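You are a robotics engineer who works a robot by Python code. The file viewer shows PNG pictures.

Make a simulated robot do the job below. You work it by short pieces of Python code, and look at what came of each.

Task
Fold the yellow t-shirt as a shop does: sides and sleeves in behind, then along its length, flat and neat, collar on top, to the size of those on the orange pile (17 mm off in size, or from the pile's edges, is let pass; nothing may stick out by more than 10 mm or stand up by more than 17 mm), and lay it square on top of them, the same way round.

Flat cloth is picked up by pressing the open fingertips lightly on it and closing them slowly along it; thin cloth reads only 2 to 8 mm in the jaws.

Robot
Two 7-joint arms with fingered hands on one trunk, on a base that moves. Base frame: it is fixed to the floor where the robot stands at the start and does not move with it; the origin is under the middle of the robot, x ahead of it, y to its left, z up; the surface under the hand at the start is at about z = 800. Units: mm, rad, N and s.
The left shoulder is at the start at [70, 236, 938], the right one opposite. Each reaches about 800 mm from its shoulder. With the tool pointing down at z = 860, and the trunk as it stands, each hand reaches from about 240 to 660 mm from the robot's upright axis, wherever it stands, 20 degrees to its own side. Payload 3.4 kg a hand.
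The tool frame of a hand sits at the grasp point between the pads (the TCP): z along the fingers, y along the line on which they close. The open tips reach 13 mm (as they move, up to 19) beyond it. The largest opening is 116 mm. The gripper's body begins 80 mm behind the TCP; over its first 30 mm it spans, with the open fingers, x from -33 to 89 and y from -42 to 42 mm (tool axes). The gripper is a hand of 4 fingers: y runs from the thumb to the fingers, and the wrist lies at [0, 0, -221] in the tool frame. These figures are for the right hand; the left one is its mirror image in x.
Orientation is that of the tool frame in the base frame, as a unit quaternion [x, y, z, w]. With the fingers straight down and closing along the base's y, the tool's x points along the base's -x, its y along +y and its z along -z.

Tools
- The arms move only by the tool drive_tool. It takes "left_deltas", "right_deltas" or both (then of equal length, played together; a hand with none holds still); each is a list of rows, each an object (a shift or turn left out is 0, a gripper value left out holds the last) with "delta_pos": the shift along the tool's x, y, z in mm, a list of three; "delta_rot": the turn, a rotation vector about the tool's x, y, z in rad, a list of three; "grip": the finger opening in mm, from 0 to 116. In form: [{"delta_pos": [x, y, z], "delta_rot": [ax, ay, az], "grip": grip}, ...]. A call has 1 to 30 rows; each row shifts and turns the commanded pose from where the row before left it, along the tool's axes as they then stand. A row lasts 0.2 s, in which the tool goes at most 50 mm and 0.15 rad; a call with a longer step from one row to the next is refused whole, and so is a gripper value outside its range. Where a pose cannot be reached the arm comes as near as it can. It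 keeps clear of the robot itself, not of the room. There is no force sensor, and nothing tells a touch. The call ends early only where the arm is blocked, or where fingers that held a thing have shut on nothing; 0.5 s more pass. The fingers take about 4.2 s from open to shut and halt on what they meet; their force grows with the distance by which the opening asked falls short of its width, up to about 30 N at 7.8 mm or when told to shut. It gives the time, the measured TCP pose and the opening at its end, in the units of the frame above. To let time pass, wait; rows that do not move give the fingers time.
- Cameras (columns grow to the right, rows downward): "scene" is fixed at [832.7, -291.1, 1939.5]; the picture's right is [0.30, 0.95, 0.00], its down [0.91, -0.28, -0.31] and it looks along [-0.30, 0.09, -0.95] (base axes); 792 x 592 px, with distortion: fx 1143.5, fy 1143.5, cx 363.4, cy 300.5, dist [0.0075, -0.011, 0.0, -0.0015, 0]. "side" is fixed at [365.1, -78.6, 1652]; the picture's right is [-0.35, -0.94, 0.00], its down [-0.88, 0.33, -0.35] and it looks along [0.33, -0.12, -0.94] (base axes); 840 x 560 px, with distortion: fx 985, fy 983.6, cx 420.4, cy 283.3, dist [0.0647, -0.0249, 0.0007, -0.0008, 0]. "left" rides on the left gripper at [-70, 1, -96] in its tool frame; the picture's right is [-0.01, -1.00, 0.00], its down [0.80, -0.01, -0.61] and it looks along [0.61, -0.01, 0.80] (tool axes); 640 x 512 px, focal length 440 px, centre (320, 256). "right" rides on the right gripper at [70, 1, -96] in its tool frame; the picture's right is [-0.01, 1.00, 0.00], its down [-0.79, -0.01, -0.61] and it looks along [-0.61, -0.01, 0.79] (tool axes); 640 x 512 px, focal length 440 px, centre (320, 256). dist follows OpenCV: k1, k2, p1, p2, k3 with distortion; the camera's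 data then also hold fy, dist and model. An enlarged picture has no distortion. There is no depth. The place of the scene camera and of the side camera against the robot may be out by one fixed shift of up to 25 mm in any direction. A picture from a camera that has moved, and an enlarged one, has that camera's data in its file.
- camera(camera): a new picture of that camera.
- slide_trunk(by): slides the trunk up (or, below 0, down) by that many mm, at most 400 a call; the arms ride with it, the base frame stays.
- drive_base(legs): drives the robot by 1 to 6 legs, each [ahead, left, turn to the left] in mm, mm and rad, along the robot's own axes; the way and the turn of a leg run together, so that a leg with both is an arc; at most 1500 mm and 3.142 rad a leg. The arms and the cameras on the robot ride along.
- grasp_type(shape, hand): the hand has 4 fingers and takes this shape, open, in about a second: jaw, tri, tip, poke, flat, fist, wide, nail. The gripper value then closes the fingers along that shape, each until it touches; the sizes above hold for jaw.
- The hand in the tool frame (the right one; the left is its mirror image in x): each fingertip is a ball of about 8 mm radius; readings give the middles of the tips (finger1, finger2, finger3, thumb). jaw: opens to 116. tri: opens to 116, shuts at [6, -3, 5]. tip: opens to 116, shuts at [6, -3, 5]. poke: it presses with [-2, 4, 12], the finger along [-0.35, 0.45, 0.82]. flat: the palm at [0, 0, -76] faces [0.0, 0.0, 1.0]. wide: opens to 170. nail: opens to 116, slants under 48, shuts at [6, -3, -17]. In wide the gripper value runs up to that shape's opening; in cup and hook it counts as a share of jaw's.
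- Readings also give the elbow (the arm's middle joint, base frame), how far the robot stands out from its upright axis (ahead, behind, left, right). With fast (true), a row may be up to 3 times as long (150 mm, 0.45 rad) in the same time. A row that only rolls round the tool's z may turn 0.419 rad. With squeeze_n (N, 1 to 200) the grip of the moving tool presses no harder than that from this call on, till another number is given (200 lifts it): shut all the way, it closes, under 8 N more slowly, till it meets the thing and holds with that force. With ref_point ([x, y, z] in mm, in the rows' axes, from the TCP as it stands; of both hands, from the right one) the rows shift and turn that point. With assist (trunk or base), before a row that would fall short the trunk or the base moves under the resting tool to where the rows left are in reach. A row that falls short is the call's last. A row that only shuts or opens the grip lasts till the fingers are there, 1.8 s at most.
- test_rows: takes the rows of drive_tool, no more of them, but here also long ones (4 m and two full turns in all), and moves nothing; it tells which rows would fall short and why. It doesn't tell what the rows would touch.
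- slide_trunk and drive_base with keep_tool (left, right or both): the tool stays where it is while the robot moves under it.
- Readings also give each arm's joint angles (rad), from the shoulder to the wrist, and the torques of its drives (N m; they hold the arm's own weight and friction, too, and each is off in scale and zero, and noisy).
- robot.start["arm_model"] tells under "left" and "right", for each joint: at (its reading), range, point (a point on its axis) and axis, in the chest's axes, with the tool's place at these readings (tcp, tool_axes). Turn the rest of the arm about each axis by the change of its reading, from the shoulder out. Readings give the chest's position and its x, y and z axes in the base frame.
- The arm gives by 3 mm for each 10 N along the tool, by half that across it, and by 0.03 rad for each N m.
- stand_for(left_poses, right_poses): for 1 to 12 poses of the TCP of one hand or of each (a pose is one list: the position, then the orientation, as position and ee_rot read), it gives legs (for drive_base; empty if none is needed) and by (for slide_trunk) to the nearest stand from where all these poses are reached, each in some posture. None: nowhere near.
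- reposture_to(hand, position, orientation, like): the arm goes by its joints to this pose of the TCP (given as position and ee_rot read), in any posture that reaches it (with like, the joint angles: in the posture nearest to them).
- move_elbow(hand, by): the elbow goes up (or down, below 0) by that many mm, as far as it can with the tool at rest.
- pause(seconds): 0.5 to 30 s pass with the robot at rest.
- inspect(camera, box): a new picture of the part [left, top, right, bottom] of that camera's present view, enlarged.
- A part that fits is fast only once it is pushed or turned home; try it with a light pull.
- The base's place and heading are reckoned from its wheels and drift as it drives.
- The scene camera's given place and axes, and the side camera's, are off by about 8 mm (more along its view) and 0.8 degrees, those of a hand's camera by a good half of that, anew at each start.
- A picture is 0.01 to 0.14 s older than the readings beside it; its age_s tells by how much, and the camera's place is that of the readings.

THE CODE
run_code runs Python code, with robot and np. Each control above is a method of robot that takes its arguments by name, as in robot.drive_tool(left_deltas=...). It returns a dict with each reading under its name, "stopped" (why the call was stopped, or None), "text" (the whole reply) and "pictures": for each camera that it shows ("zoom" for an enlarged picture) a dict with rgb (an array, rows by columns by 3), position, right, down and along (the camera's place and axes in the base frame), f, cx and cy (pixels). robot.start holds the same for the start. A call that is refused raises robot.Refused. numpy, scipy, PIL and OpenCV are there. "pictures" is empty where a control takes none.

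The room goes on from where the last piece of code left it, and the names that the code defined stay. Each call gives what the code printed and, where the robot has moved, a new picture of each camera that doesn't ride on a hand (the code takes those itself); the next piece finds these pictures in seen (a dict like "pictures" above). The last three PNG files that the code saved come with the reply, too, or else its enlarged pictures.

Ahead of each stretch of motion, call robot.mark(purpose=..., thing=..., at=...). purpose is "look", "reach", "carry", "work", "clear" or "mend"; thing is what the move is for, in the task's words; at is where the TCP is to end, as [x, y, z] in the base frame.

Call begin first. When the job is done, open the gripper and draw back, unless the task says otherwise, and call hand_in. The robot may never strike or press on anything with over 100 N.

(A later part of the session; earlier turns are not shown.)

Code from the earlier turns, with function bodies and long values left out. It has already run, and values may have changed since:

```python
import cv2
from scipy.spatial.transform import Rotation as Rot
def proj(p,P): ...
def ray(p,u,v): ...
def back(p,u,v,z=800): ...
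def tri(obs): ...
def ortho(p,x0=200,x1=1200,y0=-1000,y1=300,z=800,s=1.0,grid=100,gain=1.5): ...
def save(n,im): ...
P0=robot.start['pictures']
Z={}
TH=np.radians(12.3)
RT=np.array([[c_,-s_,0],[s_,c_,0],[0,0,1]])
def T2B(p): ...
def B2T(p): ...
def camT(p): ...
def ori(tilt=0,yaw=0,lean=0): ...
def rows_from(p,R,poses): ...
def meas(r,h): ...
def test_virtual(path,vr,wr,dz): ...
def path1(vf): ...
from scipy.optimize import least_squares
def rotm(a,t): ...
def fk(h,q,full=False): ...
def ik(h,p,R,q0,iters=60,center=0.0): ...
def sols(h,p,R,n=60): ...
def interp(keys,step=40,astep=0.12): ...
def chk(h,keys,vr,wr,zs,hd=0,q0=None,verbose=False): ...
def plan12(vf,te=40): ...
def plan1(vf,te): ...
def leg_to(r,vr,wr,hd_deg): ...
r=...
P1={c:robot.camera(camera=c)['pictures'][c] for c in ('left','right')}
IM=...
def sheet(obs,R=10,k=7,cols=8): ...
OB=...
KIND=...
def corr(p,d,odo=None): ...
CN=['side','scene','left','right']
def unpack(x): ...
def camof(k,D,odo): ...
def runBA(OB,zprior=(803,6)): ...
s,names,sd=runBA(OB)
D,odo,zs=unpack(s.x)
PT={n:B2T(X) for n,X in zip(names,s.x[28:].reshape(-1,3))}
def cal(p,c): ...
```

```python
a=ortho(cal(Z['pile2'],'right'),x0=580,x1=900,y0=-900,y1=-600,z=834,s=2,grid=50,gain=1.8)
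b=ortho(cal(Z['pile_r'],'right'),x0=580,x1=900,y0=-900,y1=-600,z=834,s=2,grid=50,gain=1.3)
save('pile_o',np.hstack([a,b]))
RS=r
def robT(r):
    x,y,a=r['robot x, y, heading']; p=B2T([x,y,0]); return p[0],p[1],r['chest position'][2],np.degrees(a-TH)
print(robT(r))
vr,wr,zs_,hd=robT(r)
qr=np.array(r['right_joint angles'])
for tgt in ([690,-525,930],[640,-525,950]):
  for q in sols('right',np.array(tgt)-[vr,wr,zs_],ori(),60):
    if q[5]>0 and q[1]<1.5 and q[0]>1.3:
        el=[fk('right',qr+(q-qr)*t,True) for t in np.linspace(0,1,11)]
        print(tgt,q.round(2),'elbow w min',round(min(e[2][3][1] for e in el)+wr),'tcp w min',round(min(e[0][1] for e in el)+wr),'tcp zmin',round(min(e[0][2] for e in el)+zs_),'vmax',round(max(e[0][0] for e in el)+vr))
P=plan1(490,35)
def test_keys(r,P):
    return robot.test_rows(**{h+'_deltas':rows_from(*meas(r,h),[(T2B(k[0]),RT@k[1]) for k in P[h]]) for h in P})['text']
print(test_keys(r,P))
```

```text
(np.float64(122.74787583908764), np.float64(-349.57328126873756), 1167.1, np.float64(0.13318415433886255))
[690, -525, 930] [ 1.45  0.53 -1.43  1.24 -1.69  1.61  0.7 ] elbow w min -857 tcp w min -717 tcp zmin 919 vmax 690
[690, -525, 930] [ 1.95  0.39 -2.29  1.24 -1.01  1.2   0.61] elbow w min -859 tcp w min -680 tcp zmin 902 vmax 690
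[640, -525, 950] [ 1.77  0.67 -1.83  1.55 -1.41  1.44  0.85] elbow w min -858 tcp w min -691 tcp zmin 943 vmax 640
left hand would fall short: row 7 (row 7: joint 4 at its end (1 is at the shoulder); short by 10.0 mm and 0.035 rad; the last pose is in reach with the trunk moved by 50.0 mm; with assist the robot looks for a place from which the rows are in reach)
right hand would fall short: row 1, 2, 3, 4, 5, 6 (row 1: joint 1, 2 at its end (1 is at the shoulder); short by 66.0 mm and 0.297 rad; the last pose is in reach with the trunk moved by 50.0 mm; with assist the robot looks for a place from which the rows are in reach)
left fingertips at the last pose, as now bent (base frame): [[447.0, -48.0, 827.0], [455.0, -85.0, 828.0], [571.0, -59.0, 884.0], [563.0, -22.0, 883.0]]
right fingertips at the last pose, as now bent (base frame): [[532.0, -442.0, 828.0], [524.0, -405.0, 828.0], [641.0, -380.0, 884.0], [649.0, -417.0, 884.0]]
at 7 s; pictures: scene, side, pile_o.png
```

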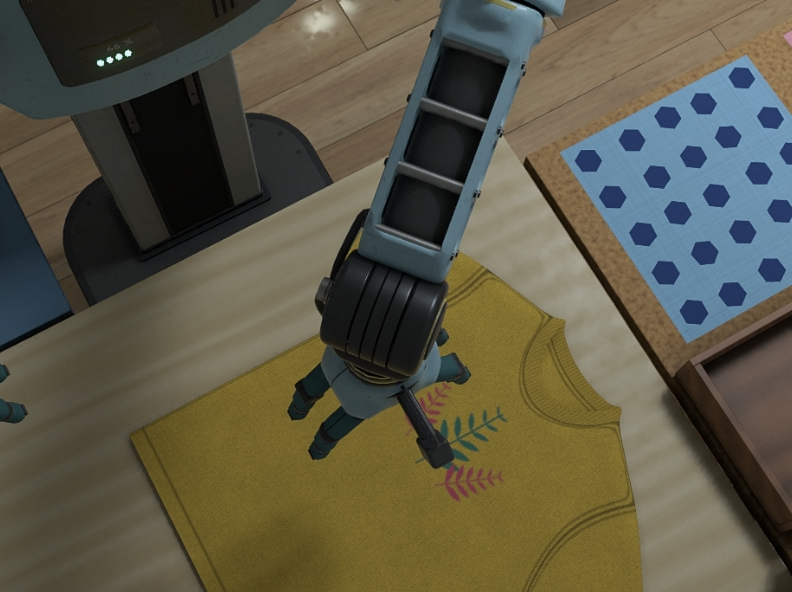

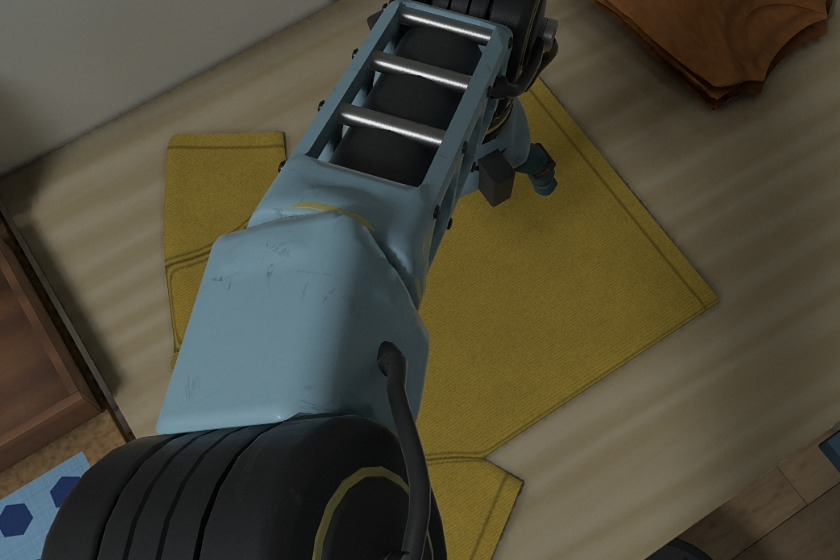

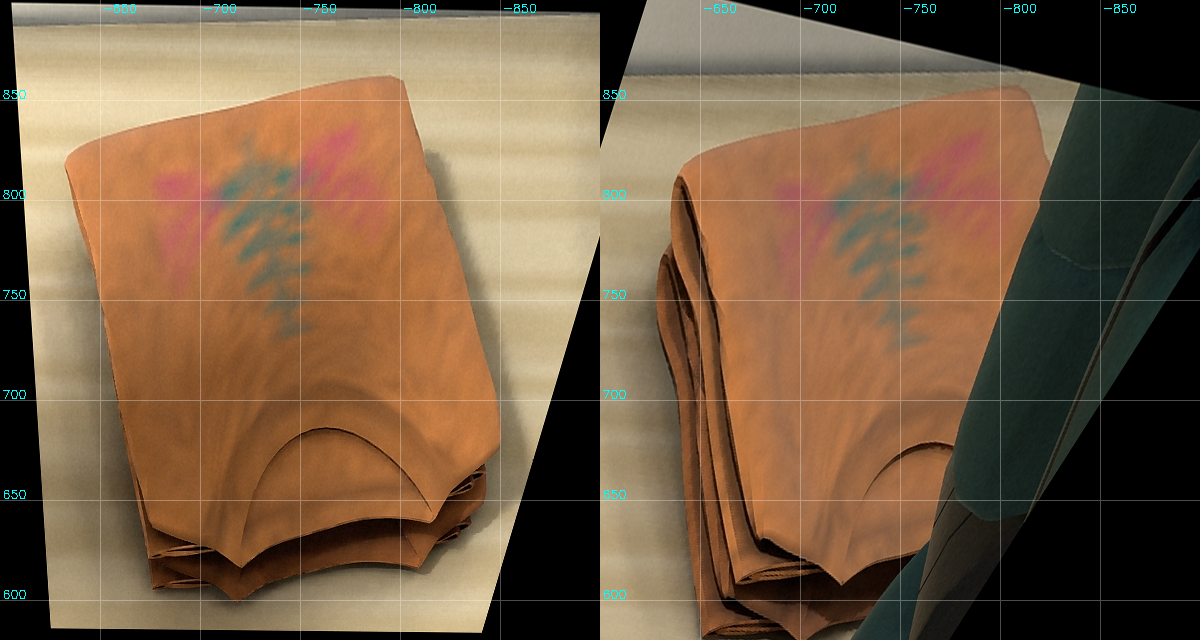

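```python
for uv in [(122,428),(97,388),(45,280),(495,421)]: print(uv,back(cal(P1['right'],'right'),*uv,z=798).round(0))
q=camT(corr(Z['blue_r'],D['right'],odo))
for uv in [(358,372),(318,288),(250,151),(174,2)]: print('skirting foot r0',back(q,*uv,z=0).round(0))
for uv in [(489,325),(446,478)]: print('skirt l1',uv,back(cal(P1['left'],'left'),*uv,z=0).round(0))
Z['w1']=robot.inspect(camera='left',box=[400,300,600,500])['pictures']['zoom']
Z['w2']=robot.inspect(camera='right',box=[0,250,200,450])['pictures']['zoom']
save('w',np.clip(np.hstack([Z['w1']['rgb'],Z['w2']['rgb']])*1.6,0,255).astype(np.uint8))
```

```text
(122, 428) [ 954. -947.  798.]
(97, 388) [ 861. -953.  798.]
(45, 280) [ 679. -949.  798.]
(495, 421) [ 945. -424.  798.]
skirting foot r0 [ 597. -943.    0.]
skirting foot r0 [ 499. -942.    0.]
skirting foot r0 [ 358. -944.    0.]
skirting foot r0 [ 225. -947.    0.]
skirt l1 (489, 325) [-522. -960.    0.]
skirt l1 (446, 478) [-1686. -1017.     0.]
at 7 s; pictures: w.png
```

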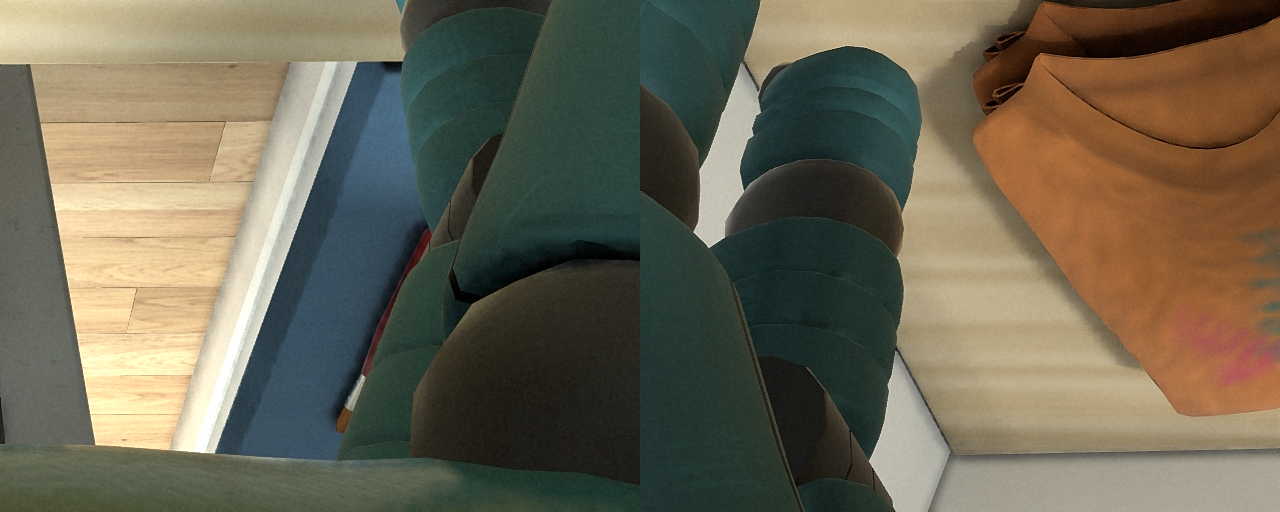

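```python
CMD={}
def sync(r,hands=('left','right')):
    for h in hands:
        p,R=meas(r,h); CMD[h]=(B2T(p),RT.T@R)
def show(r,hands=('left','right')):
    if r.get('stopped'): print('STOPPED',r['stopped'])
    for h in hands:
        p,R=meas(r,h); p=B2T(p); R=RT.T@R
        print(h,'t',r['time'],'pos',p.round(1),'err',(p-CMD[h][0]).round(1),'rot',Rot.from_matrix(R@CMD[h][1].T).as_rotvec().round(3),'gap',r[h+'_finger_gap'])
        print('    tips',np.array(r[h+'_fingertips']).tolist(),'q',np.round(r[h+'_joint angles'],2).tolist(),'tq',r[h+'_joint torques'])
def mkrows(paths):
    out={}
    for h,ps in paths.items():
        p,R=CMD[h]; out[h+'_deltas']=rows_from(p,R,ps)
    return out
def go(paths,quiet=False,**kw):
    global RS
    n=max(len(v) for v in paths.values())
    for i in range(0,n,30):
        part={h:v[i:i+30] for h,v in paths.items()}
        RS=robot.drive_tool(**mkrows(part),**kw)
        if RS['stopped']:
            print(RS['text']); show(RS,paths); sync(RS,paths); return RS
        for h,v in part.items(): CMD[h]=(np.array(v[-1][0],float),v[-1][1])
    if not quiet: show(RS,paths)
    return RS
def test(paths):
    n=max(len(v) for v in paths.values()); st=int(np.ceil(n/30))
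    return '\n'.join(l for l in robot.test_rows(**mkrows({h:v[::-1][::st][::-1] for h,v in paths.items()}))['text'].split('\n') if 'fingertips' not in l)
from scipy.interpolate import PchipInterpolator
from scipy.spatial.transform import Slerp
def curve(h,keys,n,grip=None,ease=True):
    """smooth path from the commanded pose through keys [(pos,R)], n rows"""
    ks=[CMD[h]]+list(keys); P=np.array([k[0] for k in ks],float); Rs=Rot.from_matrix([k[1] for k in ks])
    d=np.maximum(np.linalg.norm(np.diff(P,axis=0),axis=1),300*(Rs[:-1].inv()*Rs[1:]).magnitude())+1e-6; t=np.r_[0,np.cumsum(d)]/d.sum(); t[-1]=1
    u=np.arange(1,n+1)/n
    if ease: u=u-0.5*np.sin(2*np.pi*u)/(2*np.pi)
    u=np.clip(u,0,1); f=PchipInterpolator(t,P); sl=Slerp(t,Rs)
    return [(f(x),sl(x).as_matrix(),grip) for x in u]
def snap(c): return cal(robot.camera(camera=c)['pictures'][c],c)
sync(RS)
robot.mark(purpose='reach',thing='yellow t-shirt, far fold line at the hem',at=T2B([690,-522,930]).tolist())
RS=robot.reposture_to(hand='right',position=T2B([680,-522,935]).tolist(),orientation=Rot.from_matrix(RT@ori(0,0.8)).as_quat().tolist(),like=[1.8,0.55,-2.0,1.3,-1.25,1.3,0.7])
sync(RS,['right']); show(RS)
robot.mark(purpose='reach',thing='yellow t-shirt, far fold line at the shoulder and the hem',at=T2B([717.5,-163,850]).tolist())
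paths={'left':curve('left',[([700,-185,900],ori(0,-10)),([717.5,-163,850],ori(0,0.8))],17,44),
       'right':curve('right',[([722.5,-522,850],ori(0,0.8))],17,44)}
t=test(paths); print(t)
if 'every row' in t: go(paths)
P2={c:snap(c) for c in ('left','right')}
for c in P2: save(c,P2[c]['rgb'])
```

```text
left t 10.3 pos [ 591.5 -331.7 1025.4] err [-0.1  1.4  0.4] rot [-0.002 -0.002  0.   ] gap 115.8
    tips [[-18.3, 66.5, 5.4], [18.7, 66.1, 5.4], [19.9, -66.2, 4.5], [-19.5, -65.8, 4.9]] q [2.39, 0.05, -2.36, 1.51, -0.59, 1.14, -0.69] tq [12.34, 1.65, 3.2, -5.47, -0.06, 0.07, -0.06]
right t 10.3 pos [ 679.7 -521.6  934.5] err [0. 0. 0.] rot [0. 0. 0.] gap 115.8
    tips [[18.8, 66.5, 5.2], [-18.7, 65.8, 5.4], [-19.1, -65.9, 5.3], [19.4, -65.8, 4.7]] q [1.81, 0.53, -1.98, 1.33, -1.29, 1.35, 0.72] tq [13.22, -0.26, 5.88, -1.51, -0.11, -0.12, 0.09]
every row is in reach
left t 14.8 pos [ 716.5 -161.6  850.5] err [-1.   1.4  0.5] rot [-0.003 -0.003 -0.003] gap 44.2
    tips [[-18.7, 29.9, 5.8], [18.5, 29.5, 4.7], [19.1, -29.8, 4.8], [-18.6, -30.0, 4.1]] q [1.69, 0.36, -2.16, 1.02, -1.16, 1.17, 0.55] tq [16.4, -0.43, 4.41, -2.49, -0.03, 0.1, 0.01]
right t 14.8 pos [ 723.2 -521.5  850.6] err [0.7 0.5 0.6] rot [-0.    -0.003 -0.   ] gap 43.8
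    tips [[19.3, 29.6, 4.9], [-18.6, 29.8, 5.2], [-19.3, -30.5, 4.9], [18.9, -30.1, 4.1]] q [1.6, 0.34, -1.99, 0.95, -1.31, 1.25, 0.55] tq [14.17, -0.09, 4.69, -1.67, -0.1, -0.09, 0.08]
at 15 s; pictures: scene, side, left.png, right.png
```

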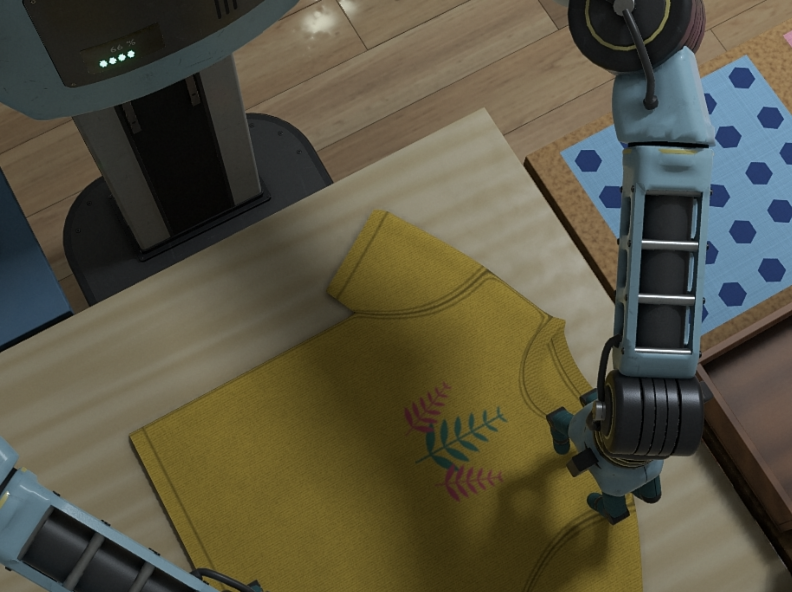

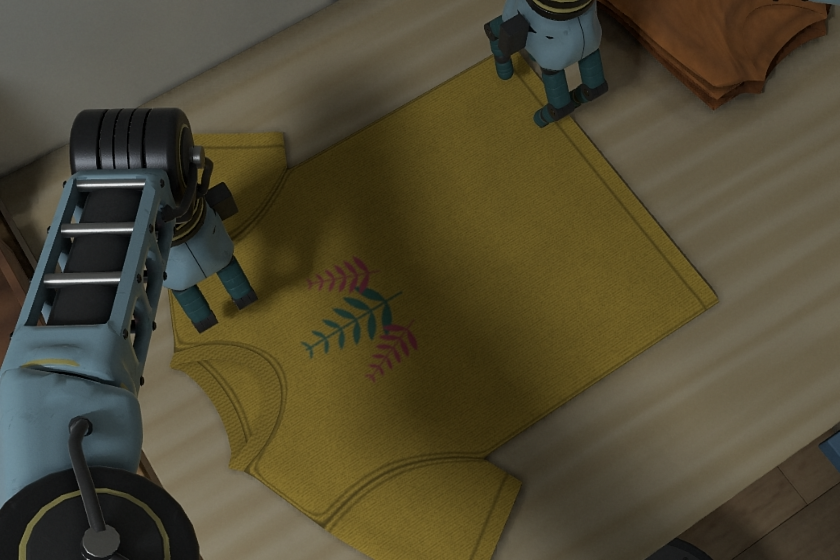

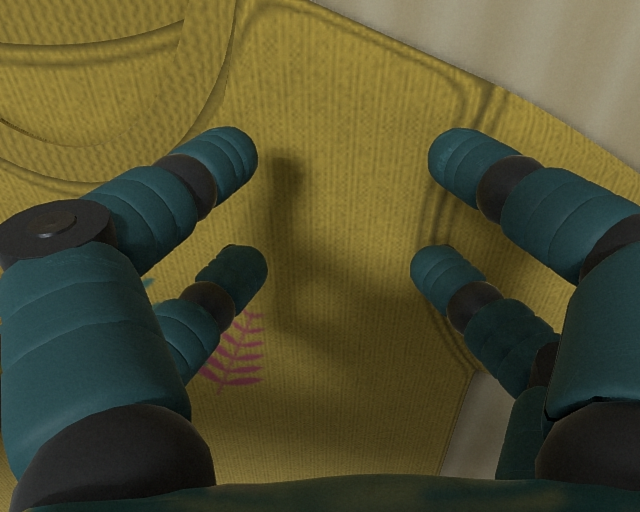

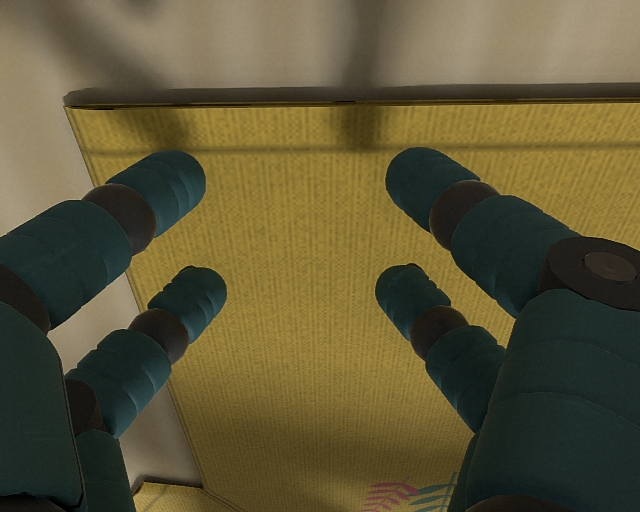

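```python
def tipsB(r,h):
    p,R=meas(r,h); return np.array([p+R@np.array(t) for t in r[h+'_fingertips']])
RAW2={c:robot.camera(camera=c) for c in ('left','right')}
R2=RS
for c in RAW2:
    p=RAW2[c]['pictures'][c]; im=cv2.resize(np.clip(p['rgb']*1.8,0,255).astype(np.uint8),None,fx=2,fy=2,interpolation=cv2.INTER_CUBIC)
    for X in tipsB(R2,c):
        uv=proj(p,X); d=(X-p['position'])@p['along']; print(c,uv.round(1),round(8*440/d,1))
        cv2.circle(im,tuple((uv*2).round().astype(int).tolist()),int(16*440/d),(255,255,255),1)
    save(c,im)
```

```text
left [197.5 170.5] 31.6
left [217.4 284.5] 26.4
left [413.1 287.7] 26.3
left [435.1 176.5] 31.9
right [434.5 171.2] 31.8
right [416.2 284.4] 26.3
right [218.1 288.2] 26.2
right [196.5 176. ] 31.9
at 15 s; pictures: left.png, right.png
```

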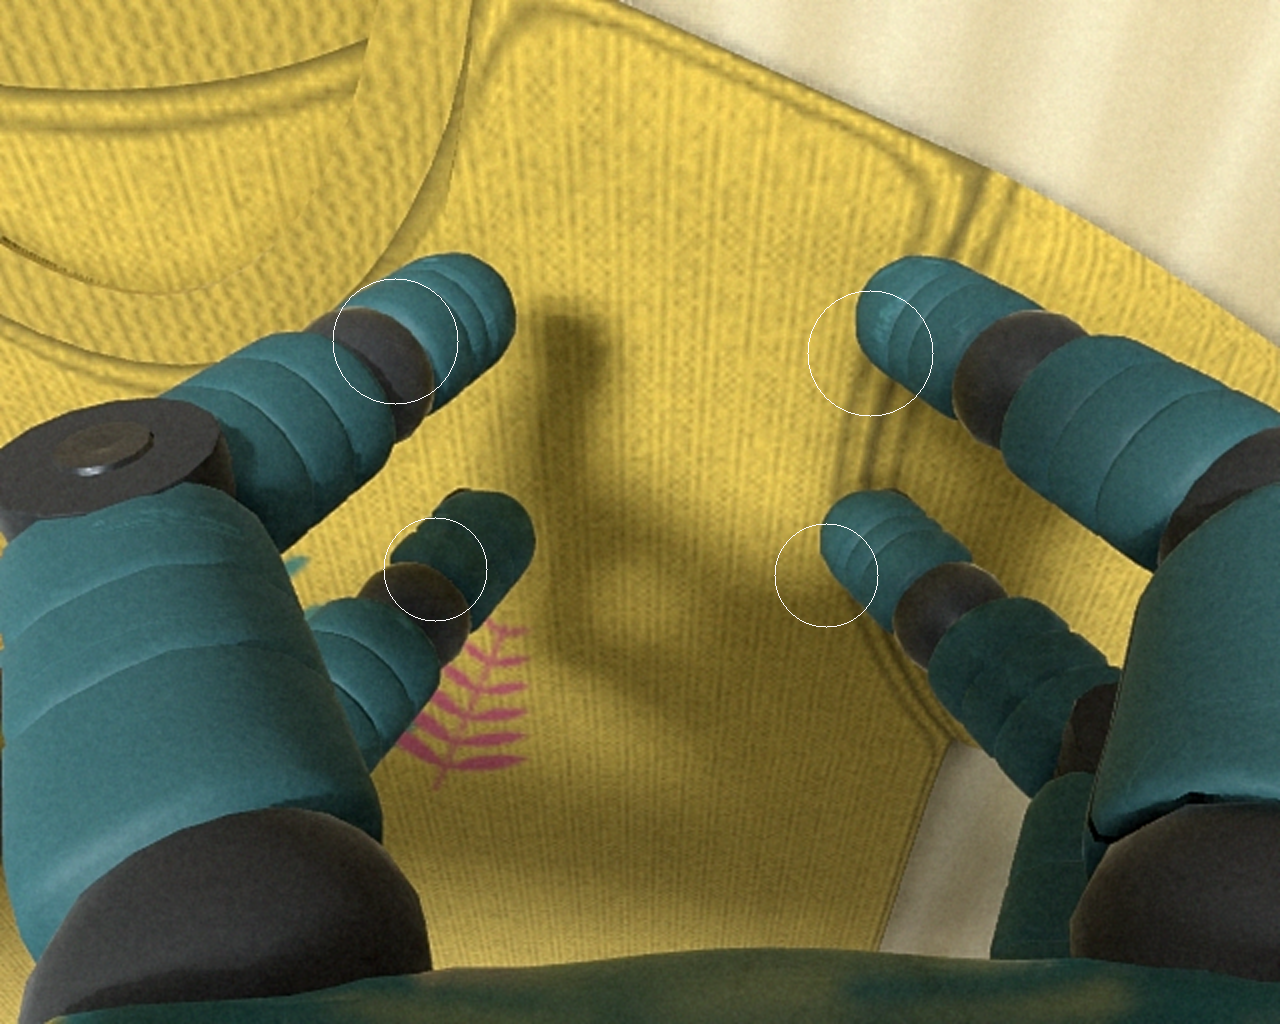

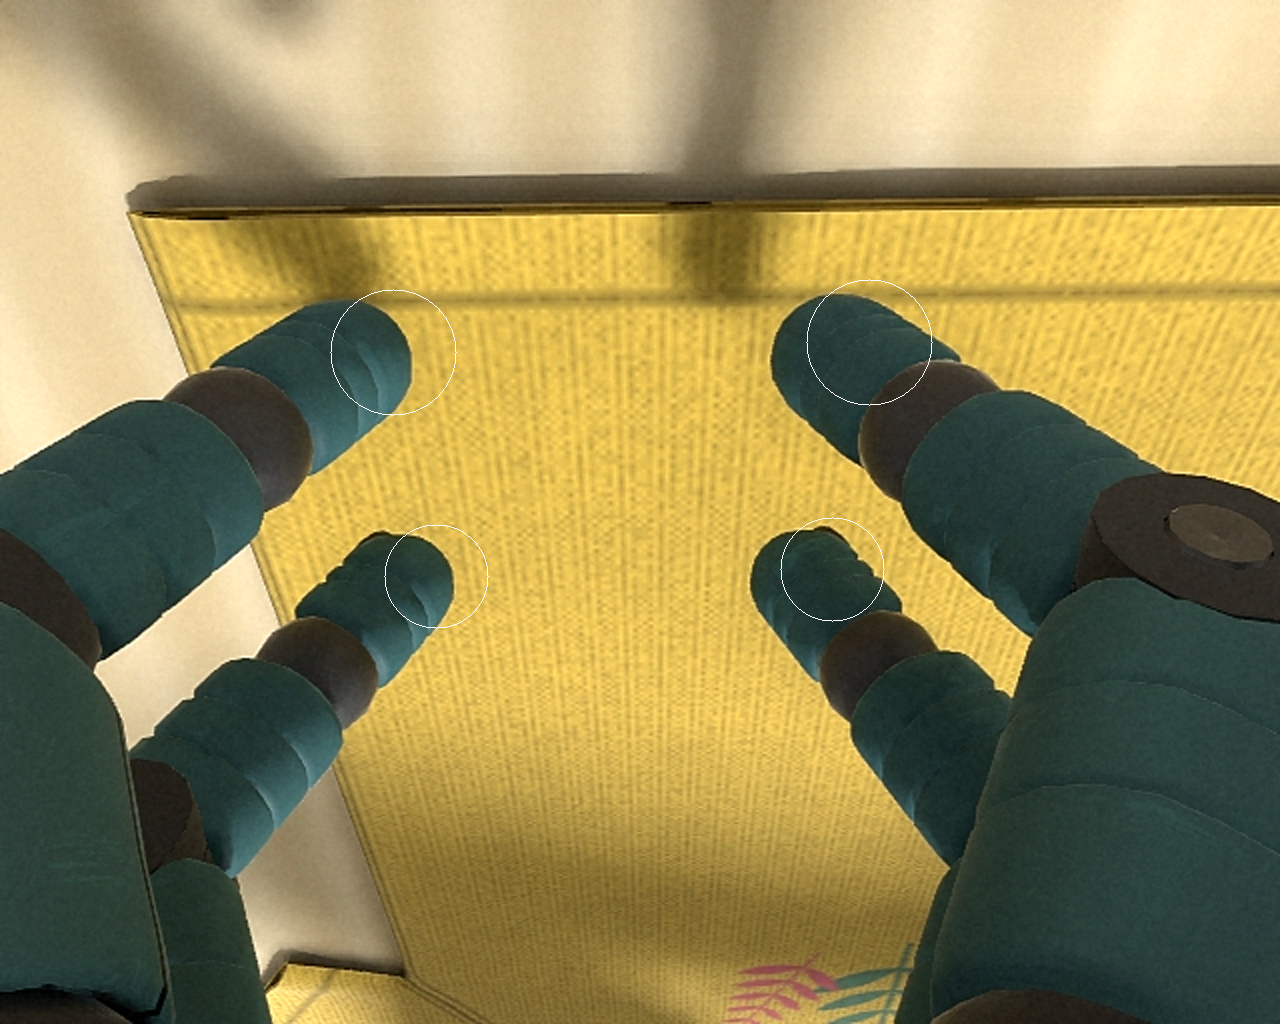

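```python
IM['l2']=RAW2['left']['pictures']['left']; IM['r2']=RAW2['right']['pictures']['right']; KIND['l2']=('left',1); KIND['r2']=('right',1)
NEW=[('hemF','r2',65,106),('pitF','r2',202,487),('pitF','l2',474,372),('fstem','l2',218,394),('fstem','side',380,271),('fstem','scene',435,484),('fstem','r2',409,478),('ahF','l2',497,85),('ahF','side',166,264),('ahF','scene',635,505),('slvFb','r2',142,483),('slvFb','side',284,131),('slvFb','r0',453,445)]
save('sheet',sheet(NEW))
```

```text
at 15 s; pictures: sheet.png
```

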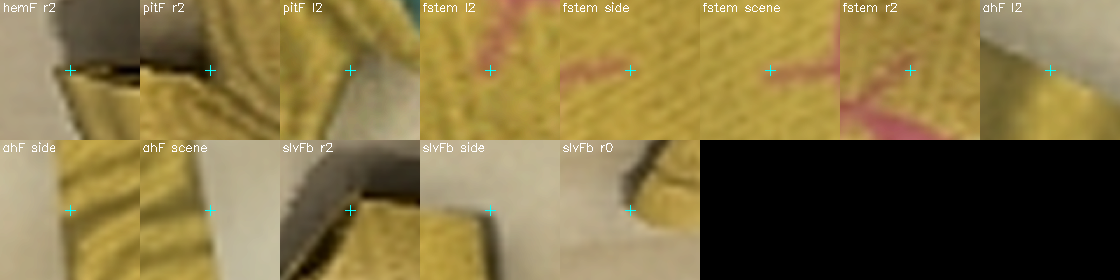

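```python
OB2=OB+[('hemF','r2',63.3,105.7),('pitF','r2',203,487),('pitF','l2',475,370.5),('fstem','l2',217,394.5),('fstem','side',379.5,270),('fstem','scene',435,484.5),('fstem','r2',409,475.5),('slvFb','r2',143.3,481.5),('slvFb','side',283.3,131.5),('slvFb','r0',453,446.5)]
FIX=[('l2',X,uv) for X,uv in zip(tipsB(R2,'left'),[(226.3,157.3),(241.3,270.3),(435.8,270.3),(459.3,159.3)])]+[('r2',X,uv) for X,uv in zip(tipsB(R2,'right'),[(416.8,178.3),(400.8,291.3),(200.8,292.8),(173.8,181.3)])]
def runBA(OB,FIX,zprior=(803,8)):
    names=sorted({o[0] for o in OB}); X0=np.array([tri([(IM[c],u,v) for n,c,u,v in OB if n==nm])[0] for nm in names])
    def res(x):
        D,odo,zs=unpack(x); X=x[28:].reshape(-1,3); cams={k:camof(k,D,odo) for k in KIND}; e=[]
        for n,c,u,v in OB:
            sg=2.0 if (c[0]=='z' or c[-1]=='2') else 0.9
            if n in('slvNt','P_farL','P_farR'): sg*=2.5
            e+=list((proj(cams[c],X[names.index(n)])-[u,v])/sg)
        for c,P,uv in FIX: e+=list((proj(cams[c],P)-uv)/2.5)
        for i,n in enumerate(names):
            if not n.startswith('P_'): e.append((X[i,2]-zs)/1.5)
        for c in CN:
            sp,sr=(18,0.012) if c in('side','scene') else (4,0.006)
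            e+=list(D[c][:3]/sp)+list(D[c][3:]/sr)
        e+=[odo[0]/8,odo[1]/8,odo[2]/0.015,(zs-zprior[0])/zprior[1]]
        return np.array(e)
    s=least_squares(res,np.r_[np.zeros(27),800,X0.ravel()],x_scale='jac',loss='soft_l1')
    return s,names,np.sqrt(np.diag(np.linalg.pinv(s.jac.T@s.jac)))
s,names,sd=runBA(OB2,FIX); D,odo,zs=unpack(s.x)
print(D,odo,zs,sd[27],'rms',np.sqrt(np.mean(s.fun**2)))
PT={n:B2T(X) for n,X in zip(names,s.x[28:].reshape(-1,3))}
for n,e in zip(names,sd[28:].reshape(-1,3)): print(n,PT[n].round(1),e.round(1))
print([ (o[0],o[1],s.fun[2*i:2*i+2].round(1).tolist()) for i,o in enumerate(OB2) if np.abs(s.fun[2*i:2*i+2]).max()>1.5])
save('o_side',ortho(cal(P0['side'],'side'),x0=340,x1=940,y0=-640,y1=-40,z=zs,s=1.6,grid=50))
a=ortho(cal(IM['l2'],'left'),x0=600,x1=840,y0=-330,y1=-80,z=zs,s=2.5,grid=50); b=ortho(cal(IM['r2'],'right'),x0=600,x1=840,y0=-600,y1=-350,z=zs,s=2.5,grid=50)
save('o_h',np.hstack([a,b]))
```

```text
{'side': array([ -4.194, -13.373,  -3.951,  -0.001,  -0.007,  -0.01 ]), 'scene': array([ 15.217,  10.563, -14.826,  -0.008,   0.001,  -0.024]), 'left': array([-7.364,  4.181, -2.083, -0.002,  0.004,  0.008]), 'right': array([ 4.342, -3.367,  1.733, -0.014,  0.005,  0.004])} [ 1.166 -2.617  0.013] 803.9886211347392 1.269262234000598 rms 0.5332787102143711
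P_botL [ 626.7 -670.5  803.3] [1.2 0.9 2.1]
P_botcolL [ 615.  -716.3  809.9] [1.3 0.9 2.2]
P_botcolR [ 633.  -812.8  810. ] [2.1 1.6 3.5]
P_farL [ 817.1 -626.4  836.4] [6.5 2.  4.3]
P_farR [ 853.7 -793.1  838.6] [8.9 2.9 5.4]
P_midL [ 627.8 -667.9  824.9] [1.2 0.9 2. ]
P_topL [ 635.3 -669.2  835.3] [1.2 0.9 2. ]
P_topcolL [ 618.2 -714.7  830.9] [1.3 0.9 2.2]
P_topcolR [ 641.3 -810.5  830.9] [2.2 1.7 3.5]
colF [678.5 -94.6 803.3] [1.4 1.6 2. ]
fstem [ 657.3 -301.6  805.1] [0.8 1.  1.1]
hemF [ 797.7 -544.2  804.4] [1.  1.  1.6]
hemN [ 466.3 -550.3  802.8] [0.8 0.9 1.5]
pitF [ 795.7 -282.4  803.5] [1.  1.2 1.2]
pitN [ 459.2 -288.7  802.8] [1.  1.  1.5]
pstem [ 598.9 -303.1  804.1] [0.8 1.  1.7]
slvFb [ 832.1 -297.5  806.5] [1.3 1.4 1.6]
slvNb [ 424.6 -303.2  804.7] [1.  1.  1.5]
slvNt [ 365.6 -213.9  803.7] [1.9 1.9 1.7]
stem [ 628.4 -308.3  804. ] [1.  1.  1.6]
[]
at 15 s; pictures: o_side.png, o_h.png
```

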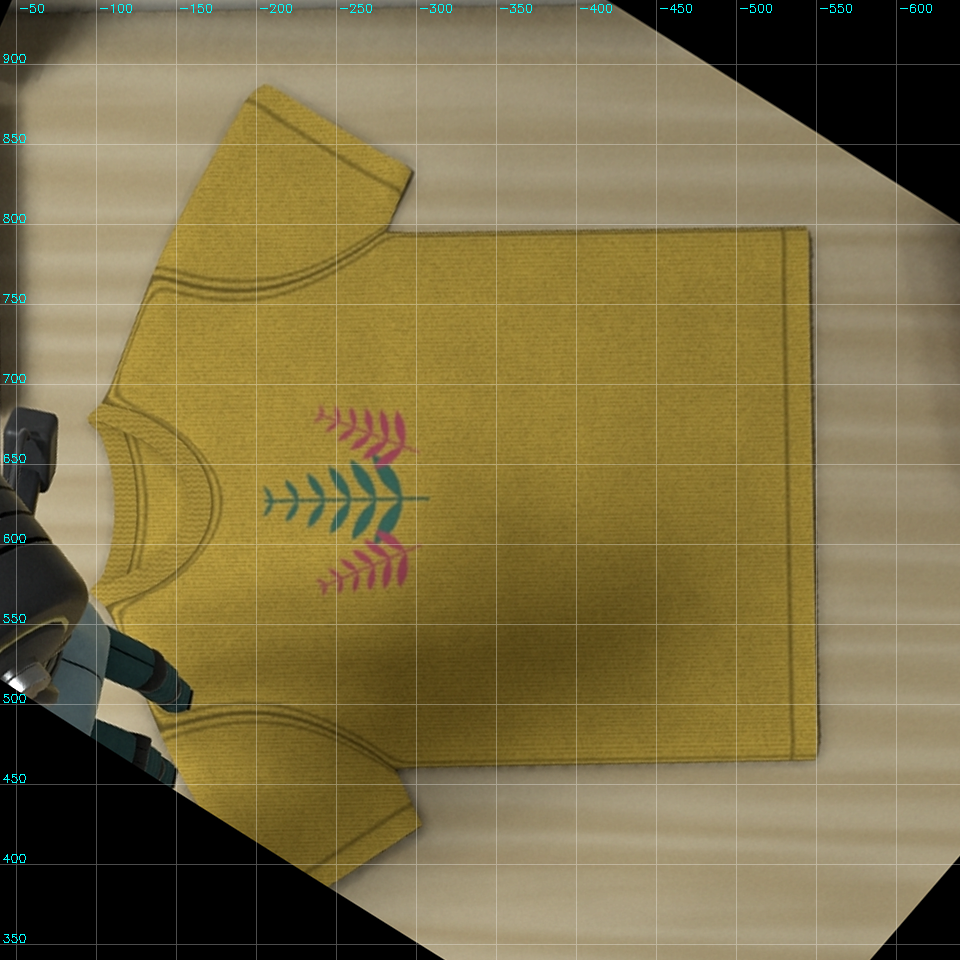

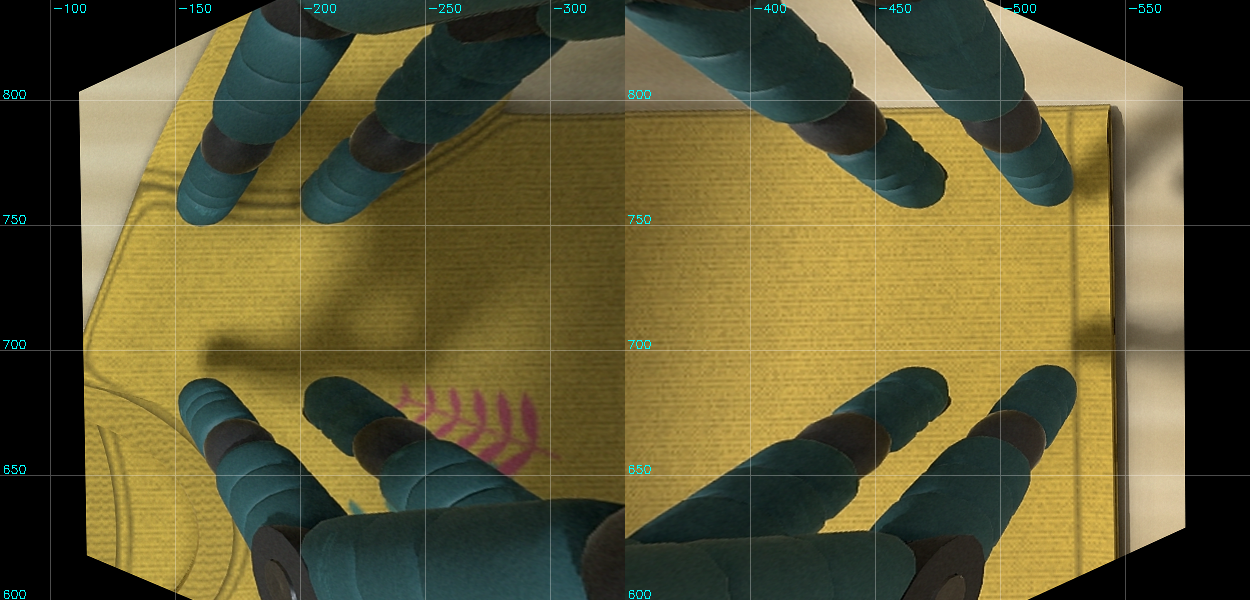

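```python
robot.mark(purpose='reach',thing='yellow t-shirt, far fold line at the shoulder and the hem',at=T2B([717,-158,816]).tolist())
A={'left':np.array([717.3,-158.2,0]),'right':np.array([721,-515.5,0])}
R1={h:ori(0,0.8) for h in A}
go({h:curve(h,[(A[h]+[0,0,832],R1[h]),(A[h]+[0,0,819],R1[h])],6) for h in A})
go({h:[(A[h]+[0,0,817],R1[h]),(A[h]+[0,0,815.5],R1[h])] for h in A})
def hands(tag=''):
    P={c:snap(c) for c in ('left','right')}
    save('hands'+tag,np.clip(np.hstack([P['left']['rgb'],P['right']['rgb']])*1.5,0,255).astype(np.uint8)); return P
P3=hands()
```

```text
left t 16.4 pos [ 717.  -157.1  819.7] err [-0.3  1.1  0.7] rot [-0.003  0.    -0.003] gap 44.2
    tips [[-18.7, 29.9, 5.8], [18.5, 29.5, 4.7], [19.1, -29.8, 4.8], [-18.6, -30.0, 4.1]] q [1.62, 0.35, -2.17, 0.96, -1.18, 1.13, 0.52] tq [15.62, -0.8, 4.07, -2.65, -0.18, 0.0, 0.09]
right t 16.4 pos [ 722.  -515.6  819. ] err [ 1.  -0.1  0. ] rot [ 0.  0. -0.] gap 43.8
    tips [[19.3, 29.6, 4.9], [-18.6, 29.8, 5.2], [-19.3, -30.5, 4.9], [18.9, -30.1, 4.1]] q [1.53, 0.3, -2.0, 0.89, -1.32, 1.2, 0.54] tq [13.76, -0.61, 4.46, -1.7, -0.15, -0.16, 0.07]
left t 17.6 pos [ 716.9 -156.6  816.1] err [-0.4  1.6  0.6] rot [-0.003  0.    -0.003] gap 44.2
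    tips [[-18.7, 29.9, 5.8], [18.5, 29.5, 4.7], [19.1, -29.8, 4.8], [-18.6, -30.0, 4.1]] q [1.61, 0.34, -2.17, 0.96, -1.18, 1.12, 0.52] tq [16.15, -0.45, 3.74, -2.72, -0.13, 0.1, 0.02]
right t 17.6 pos [ 722.  -515.8  816. ] err [ 1.  -0.3  0.5] rot [-0.    -0.003 -0.   ] gap 43.8
    tips [[19.3, 29.6, 4.9], [-18.6, 29.8, 5.2], [-19.3, -30.5, 4.9], [18.9, -30.1, 4.1]] q [1.52, 0.3, -2.0, 0.89, -1.32, 1.2, 0.54] tq [13.02, -0.6, 4.29, -1.89, -0.18, -0.09, 0.01]
at 18 s; pictures: scene, side, hands.png
```

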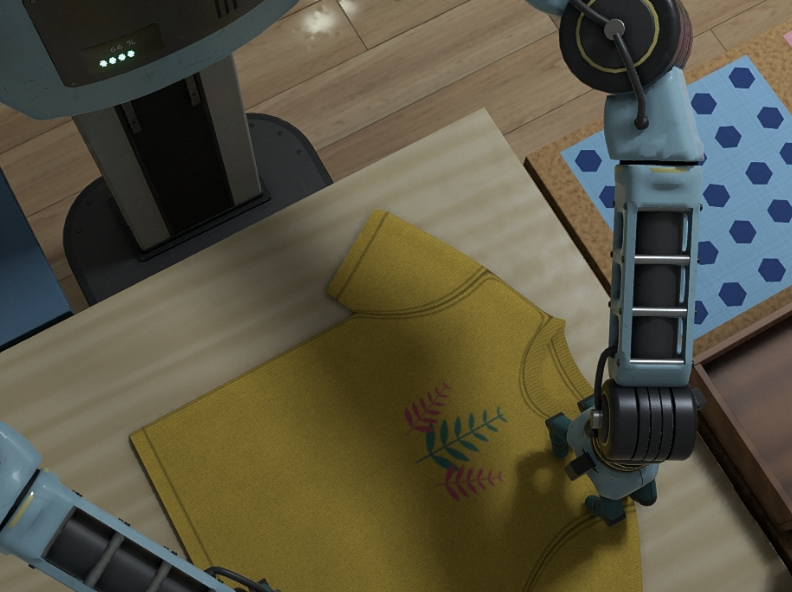

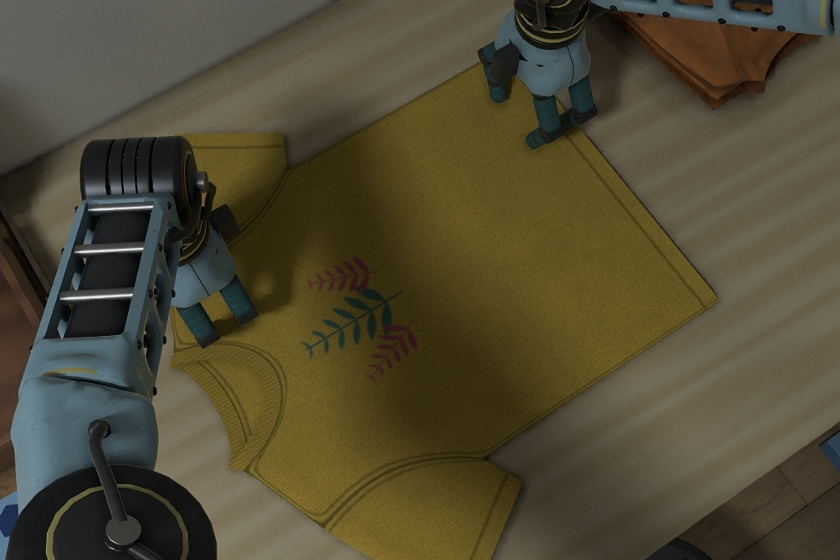

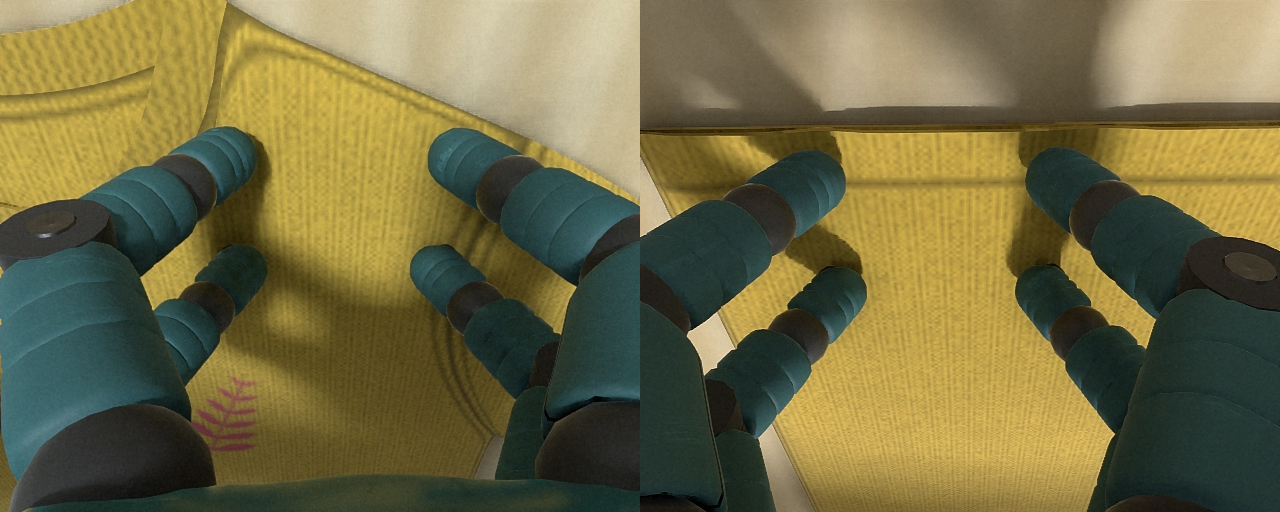

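```python
go({h:[(A[h]+[0,0,813],R1[h])] for h in A})
P3=hands()
```

```text
left t 18.1 pos [ 716.5 -156.7  815.2] err [-0.8  1.5  2.2] rot [-0.003 -0.003 -0.003] gap 44.2
    tips [[-18.7, 29.9, 5.8], [18.5, 29.5, 4.7], [19.1, -29.8, 4.8], [-18.6, -30.0, 4.1]] q [1.6, 0.34, -2.17, 0.95, -1.18, 1.12, 0.52] tq [13.45, -1.0, 3.9, -2.2, 0.17, 0.17, -0.03]
right t 18.1 pos [ 721.8 -515.7  815.5] err [ 0.8 -0.2  2.5] rot [-0.    -0.003 -0.   ] gap 44.2
    tips [[19.3, 29.6, 4.9], [-18.6, 29.8, 5.2], [-19.3, -30.5, 4.9], [18.9, -30.1, 4.1]] q [1.52, 0.3, -2.0, 0.88, -1.32, 1.2, 0.53] tq [11.57, -0.49, 3.61, -1.41, -0.08, -0.09, 0.03]
at 18 s; pictures: scene, side, hands.png
```

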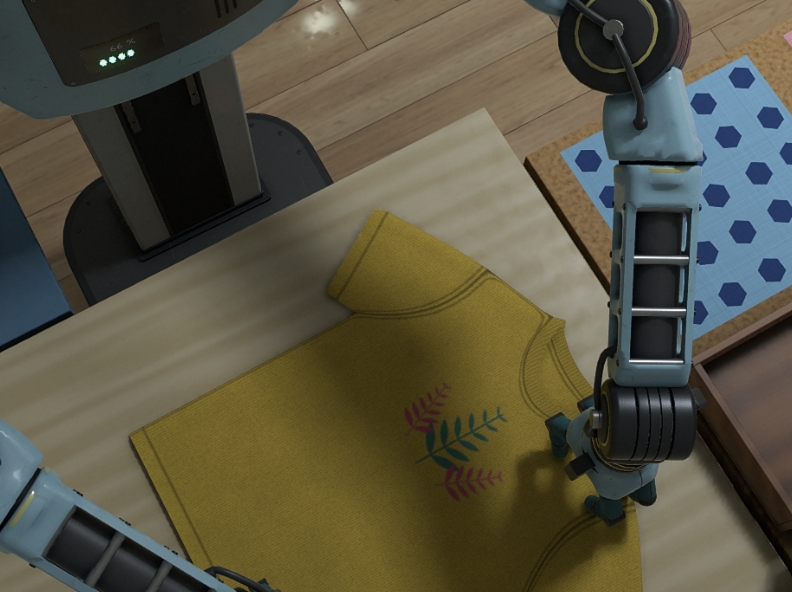

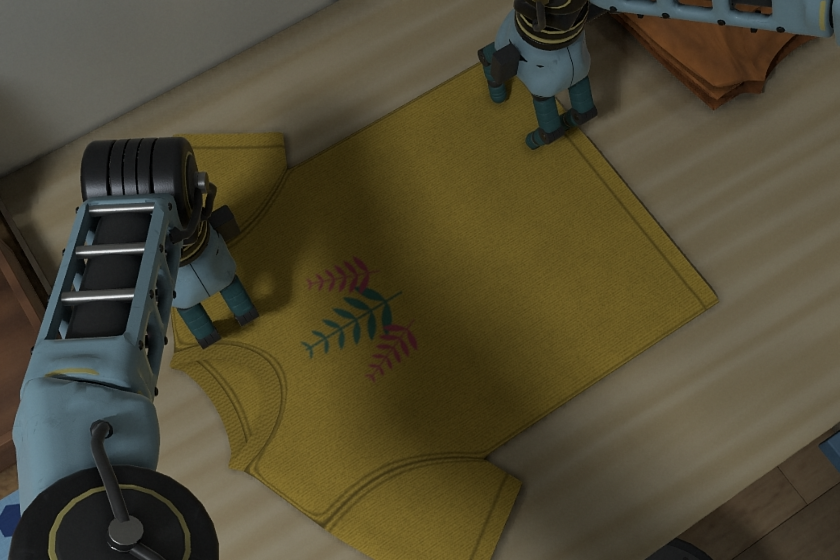

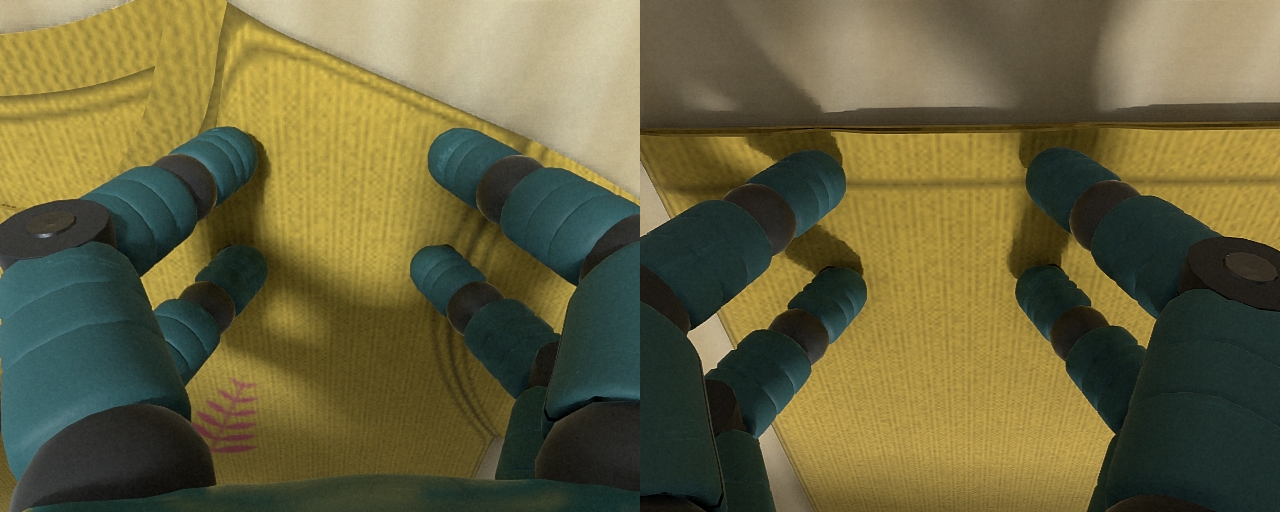

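```python
robot.mark(purpose='work',thing='yellow t-shirt, pinch the far fold line',at=T2B([717,-158,815]).tolist())
go({h:[(CMD[h][0],R1[h],g) for g in (36,28,20,12,0,0,0)] for h in A})
P3=hands()
```

```text
left t 21.0 pos [ 716.6 -156.9  814.2] err [-0.7  1.3  1.2] rot [-0.003 -0.003 -0.003] gap 13.3
    tips [[-19.7, 5.9, 0.4], [19.3, 5.3, 0.3], [19.0, -4.8, 0.9], [-18.7, -9.8, 1.5]] q [1.6, 0.34, -2.17, 0.95, -1.18, 1.12, 0.52] tq [14.91, -0.73, 3.38, -2.43, -0.23, 0.16, 0.01]
right t 21.0 pos [ 722.  -515.8  814.7] err [ 1.  -0.3  1.7] rot [-0.    -0.003 -0.   ] gap 13.6
    tips [[19.3, 5.0, 0.9], [-19.6, 8.5, 1.6], [-19.9, -7.7, 1.8], [19.0, -10.0, 2.1]] q [1.52, 0.3, -2.0, 0.88, -1.32, 1.2, 0.53] tq [11.96, -0.05, 3.62, -1.38, -0.18, -0.06, 0.06]
at 21 s; pictures: scene, side, hands.png
```

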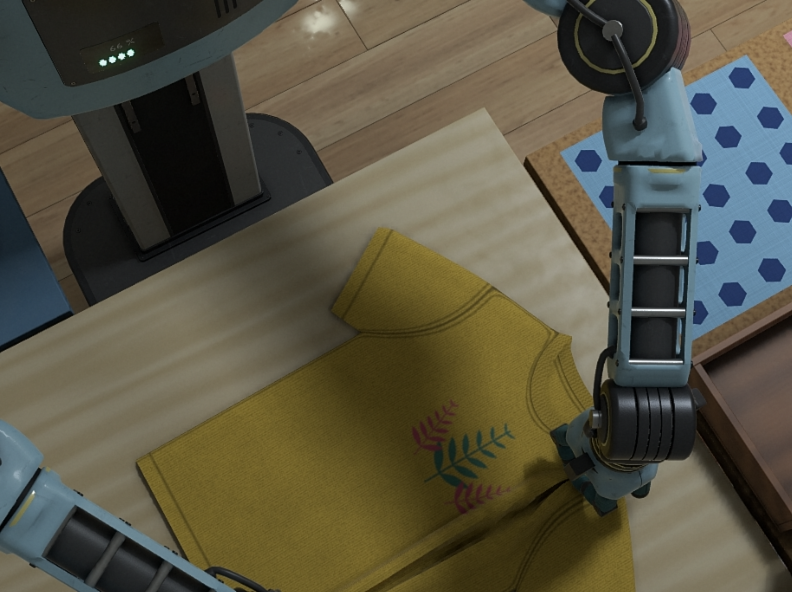

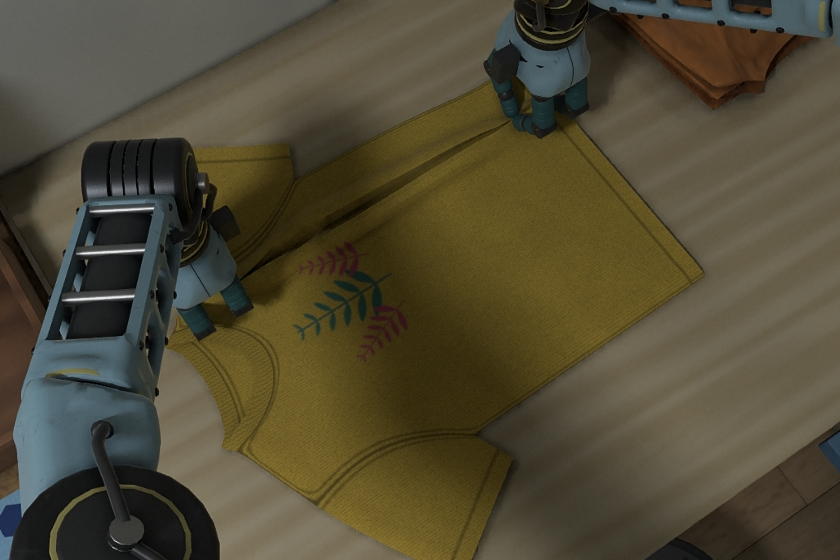

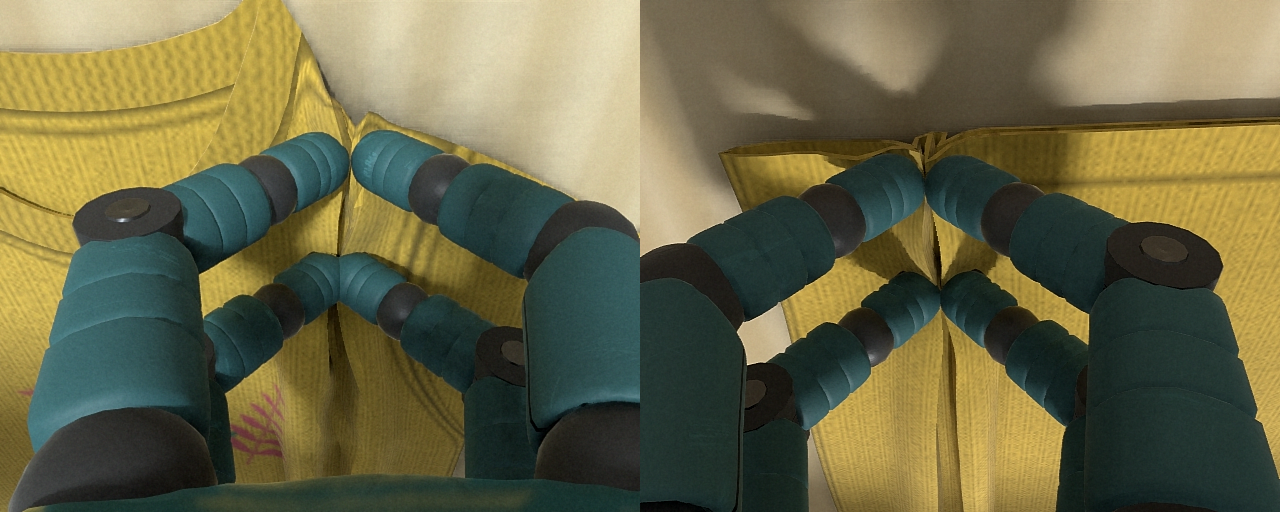

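```python
def zoom(c,box,gain=1.6):
    z=robot.inspect(camera=c,box=box)['pictures']['zoom']; return z,np.clip(z['rgb']*gain,0,255).astype(np.uint8)
save('z1',np.hstack([zoom('left',[240,70,440,230])[1],zoom('right',[190,90,390,250])[1]]))
save('z2',np.hstack([zoom('left',[220,230,470,430])[1],zoom('right',[180,230,430,430])[1]]))
save('z3',zoom('side',[400,50,640,210],2)[1])
```

```text
at 21 s; pictures: z1.png, z2.png, z3.png
```

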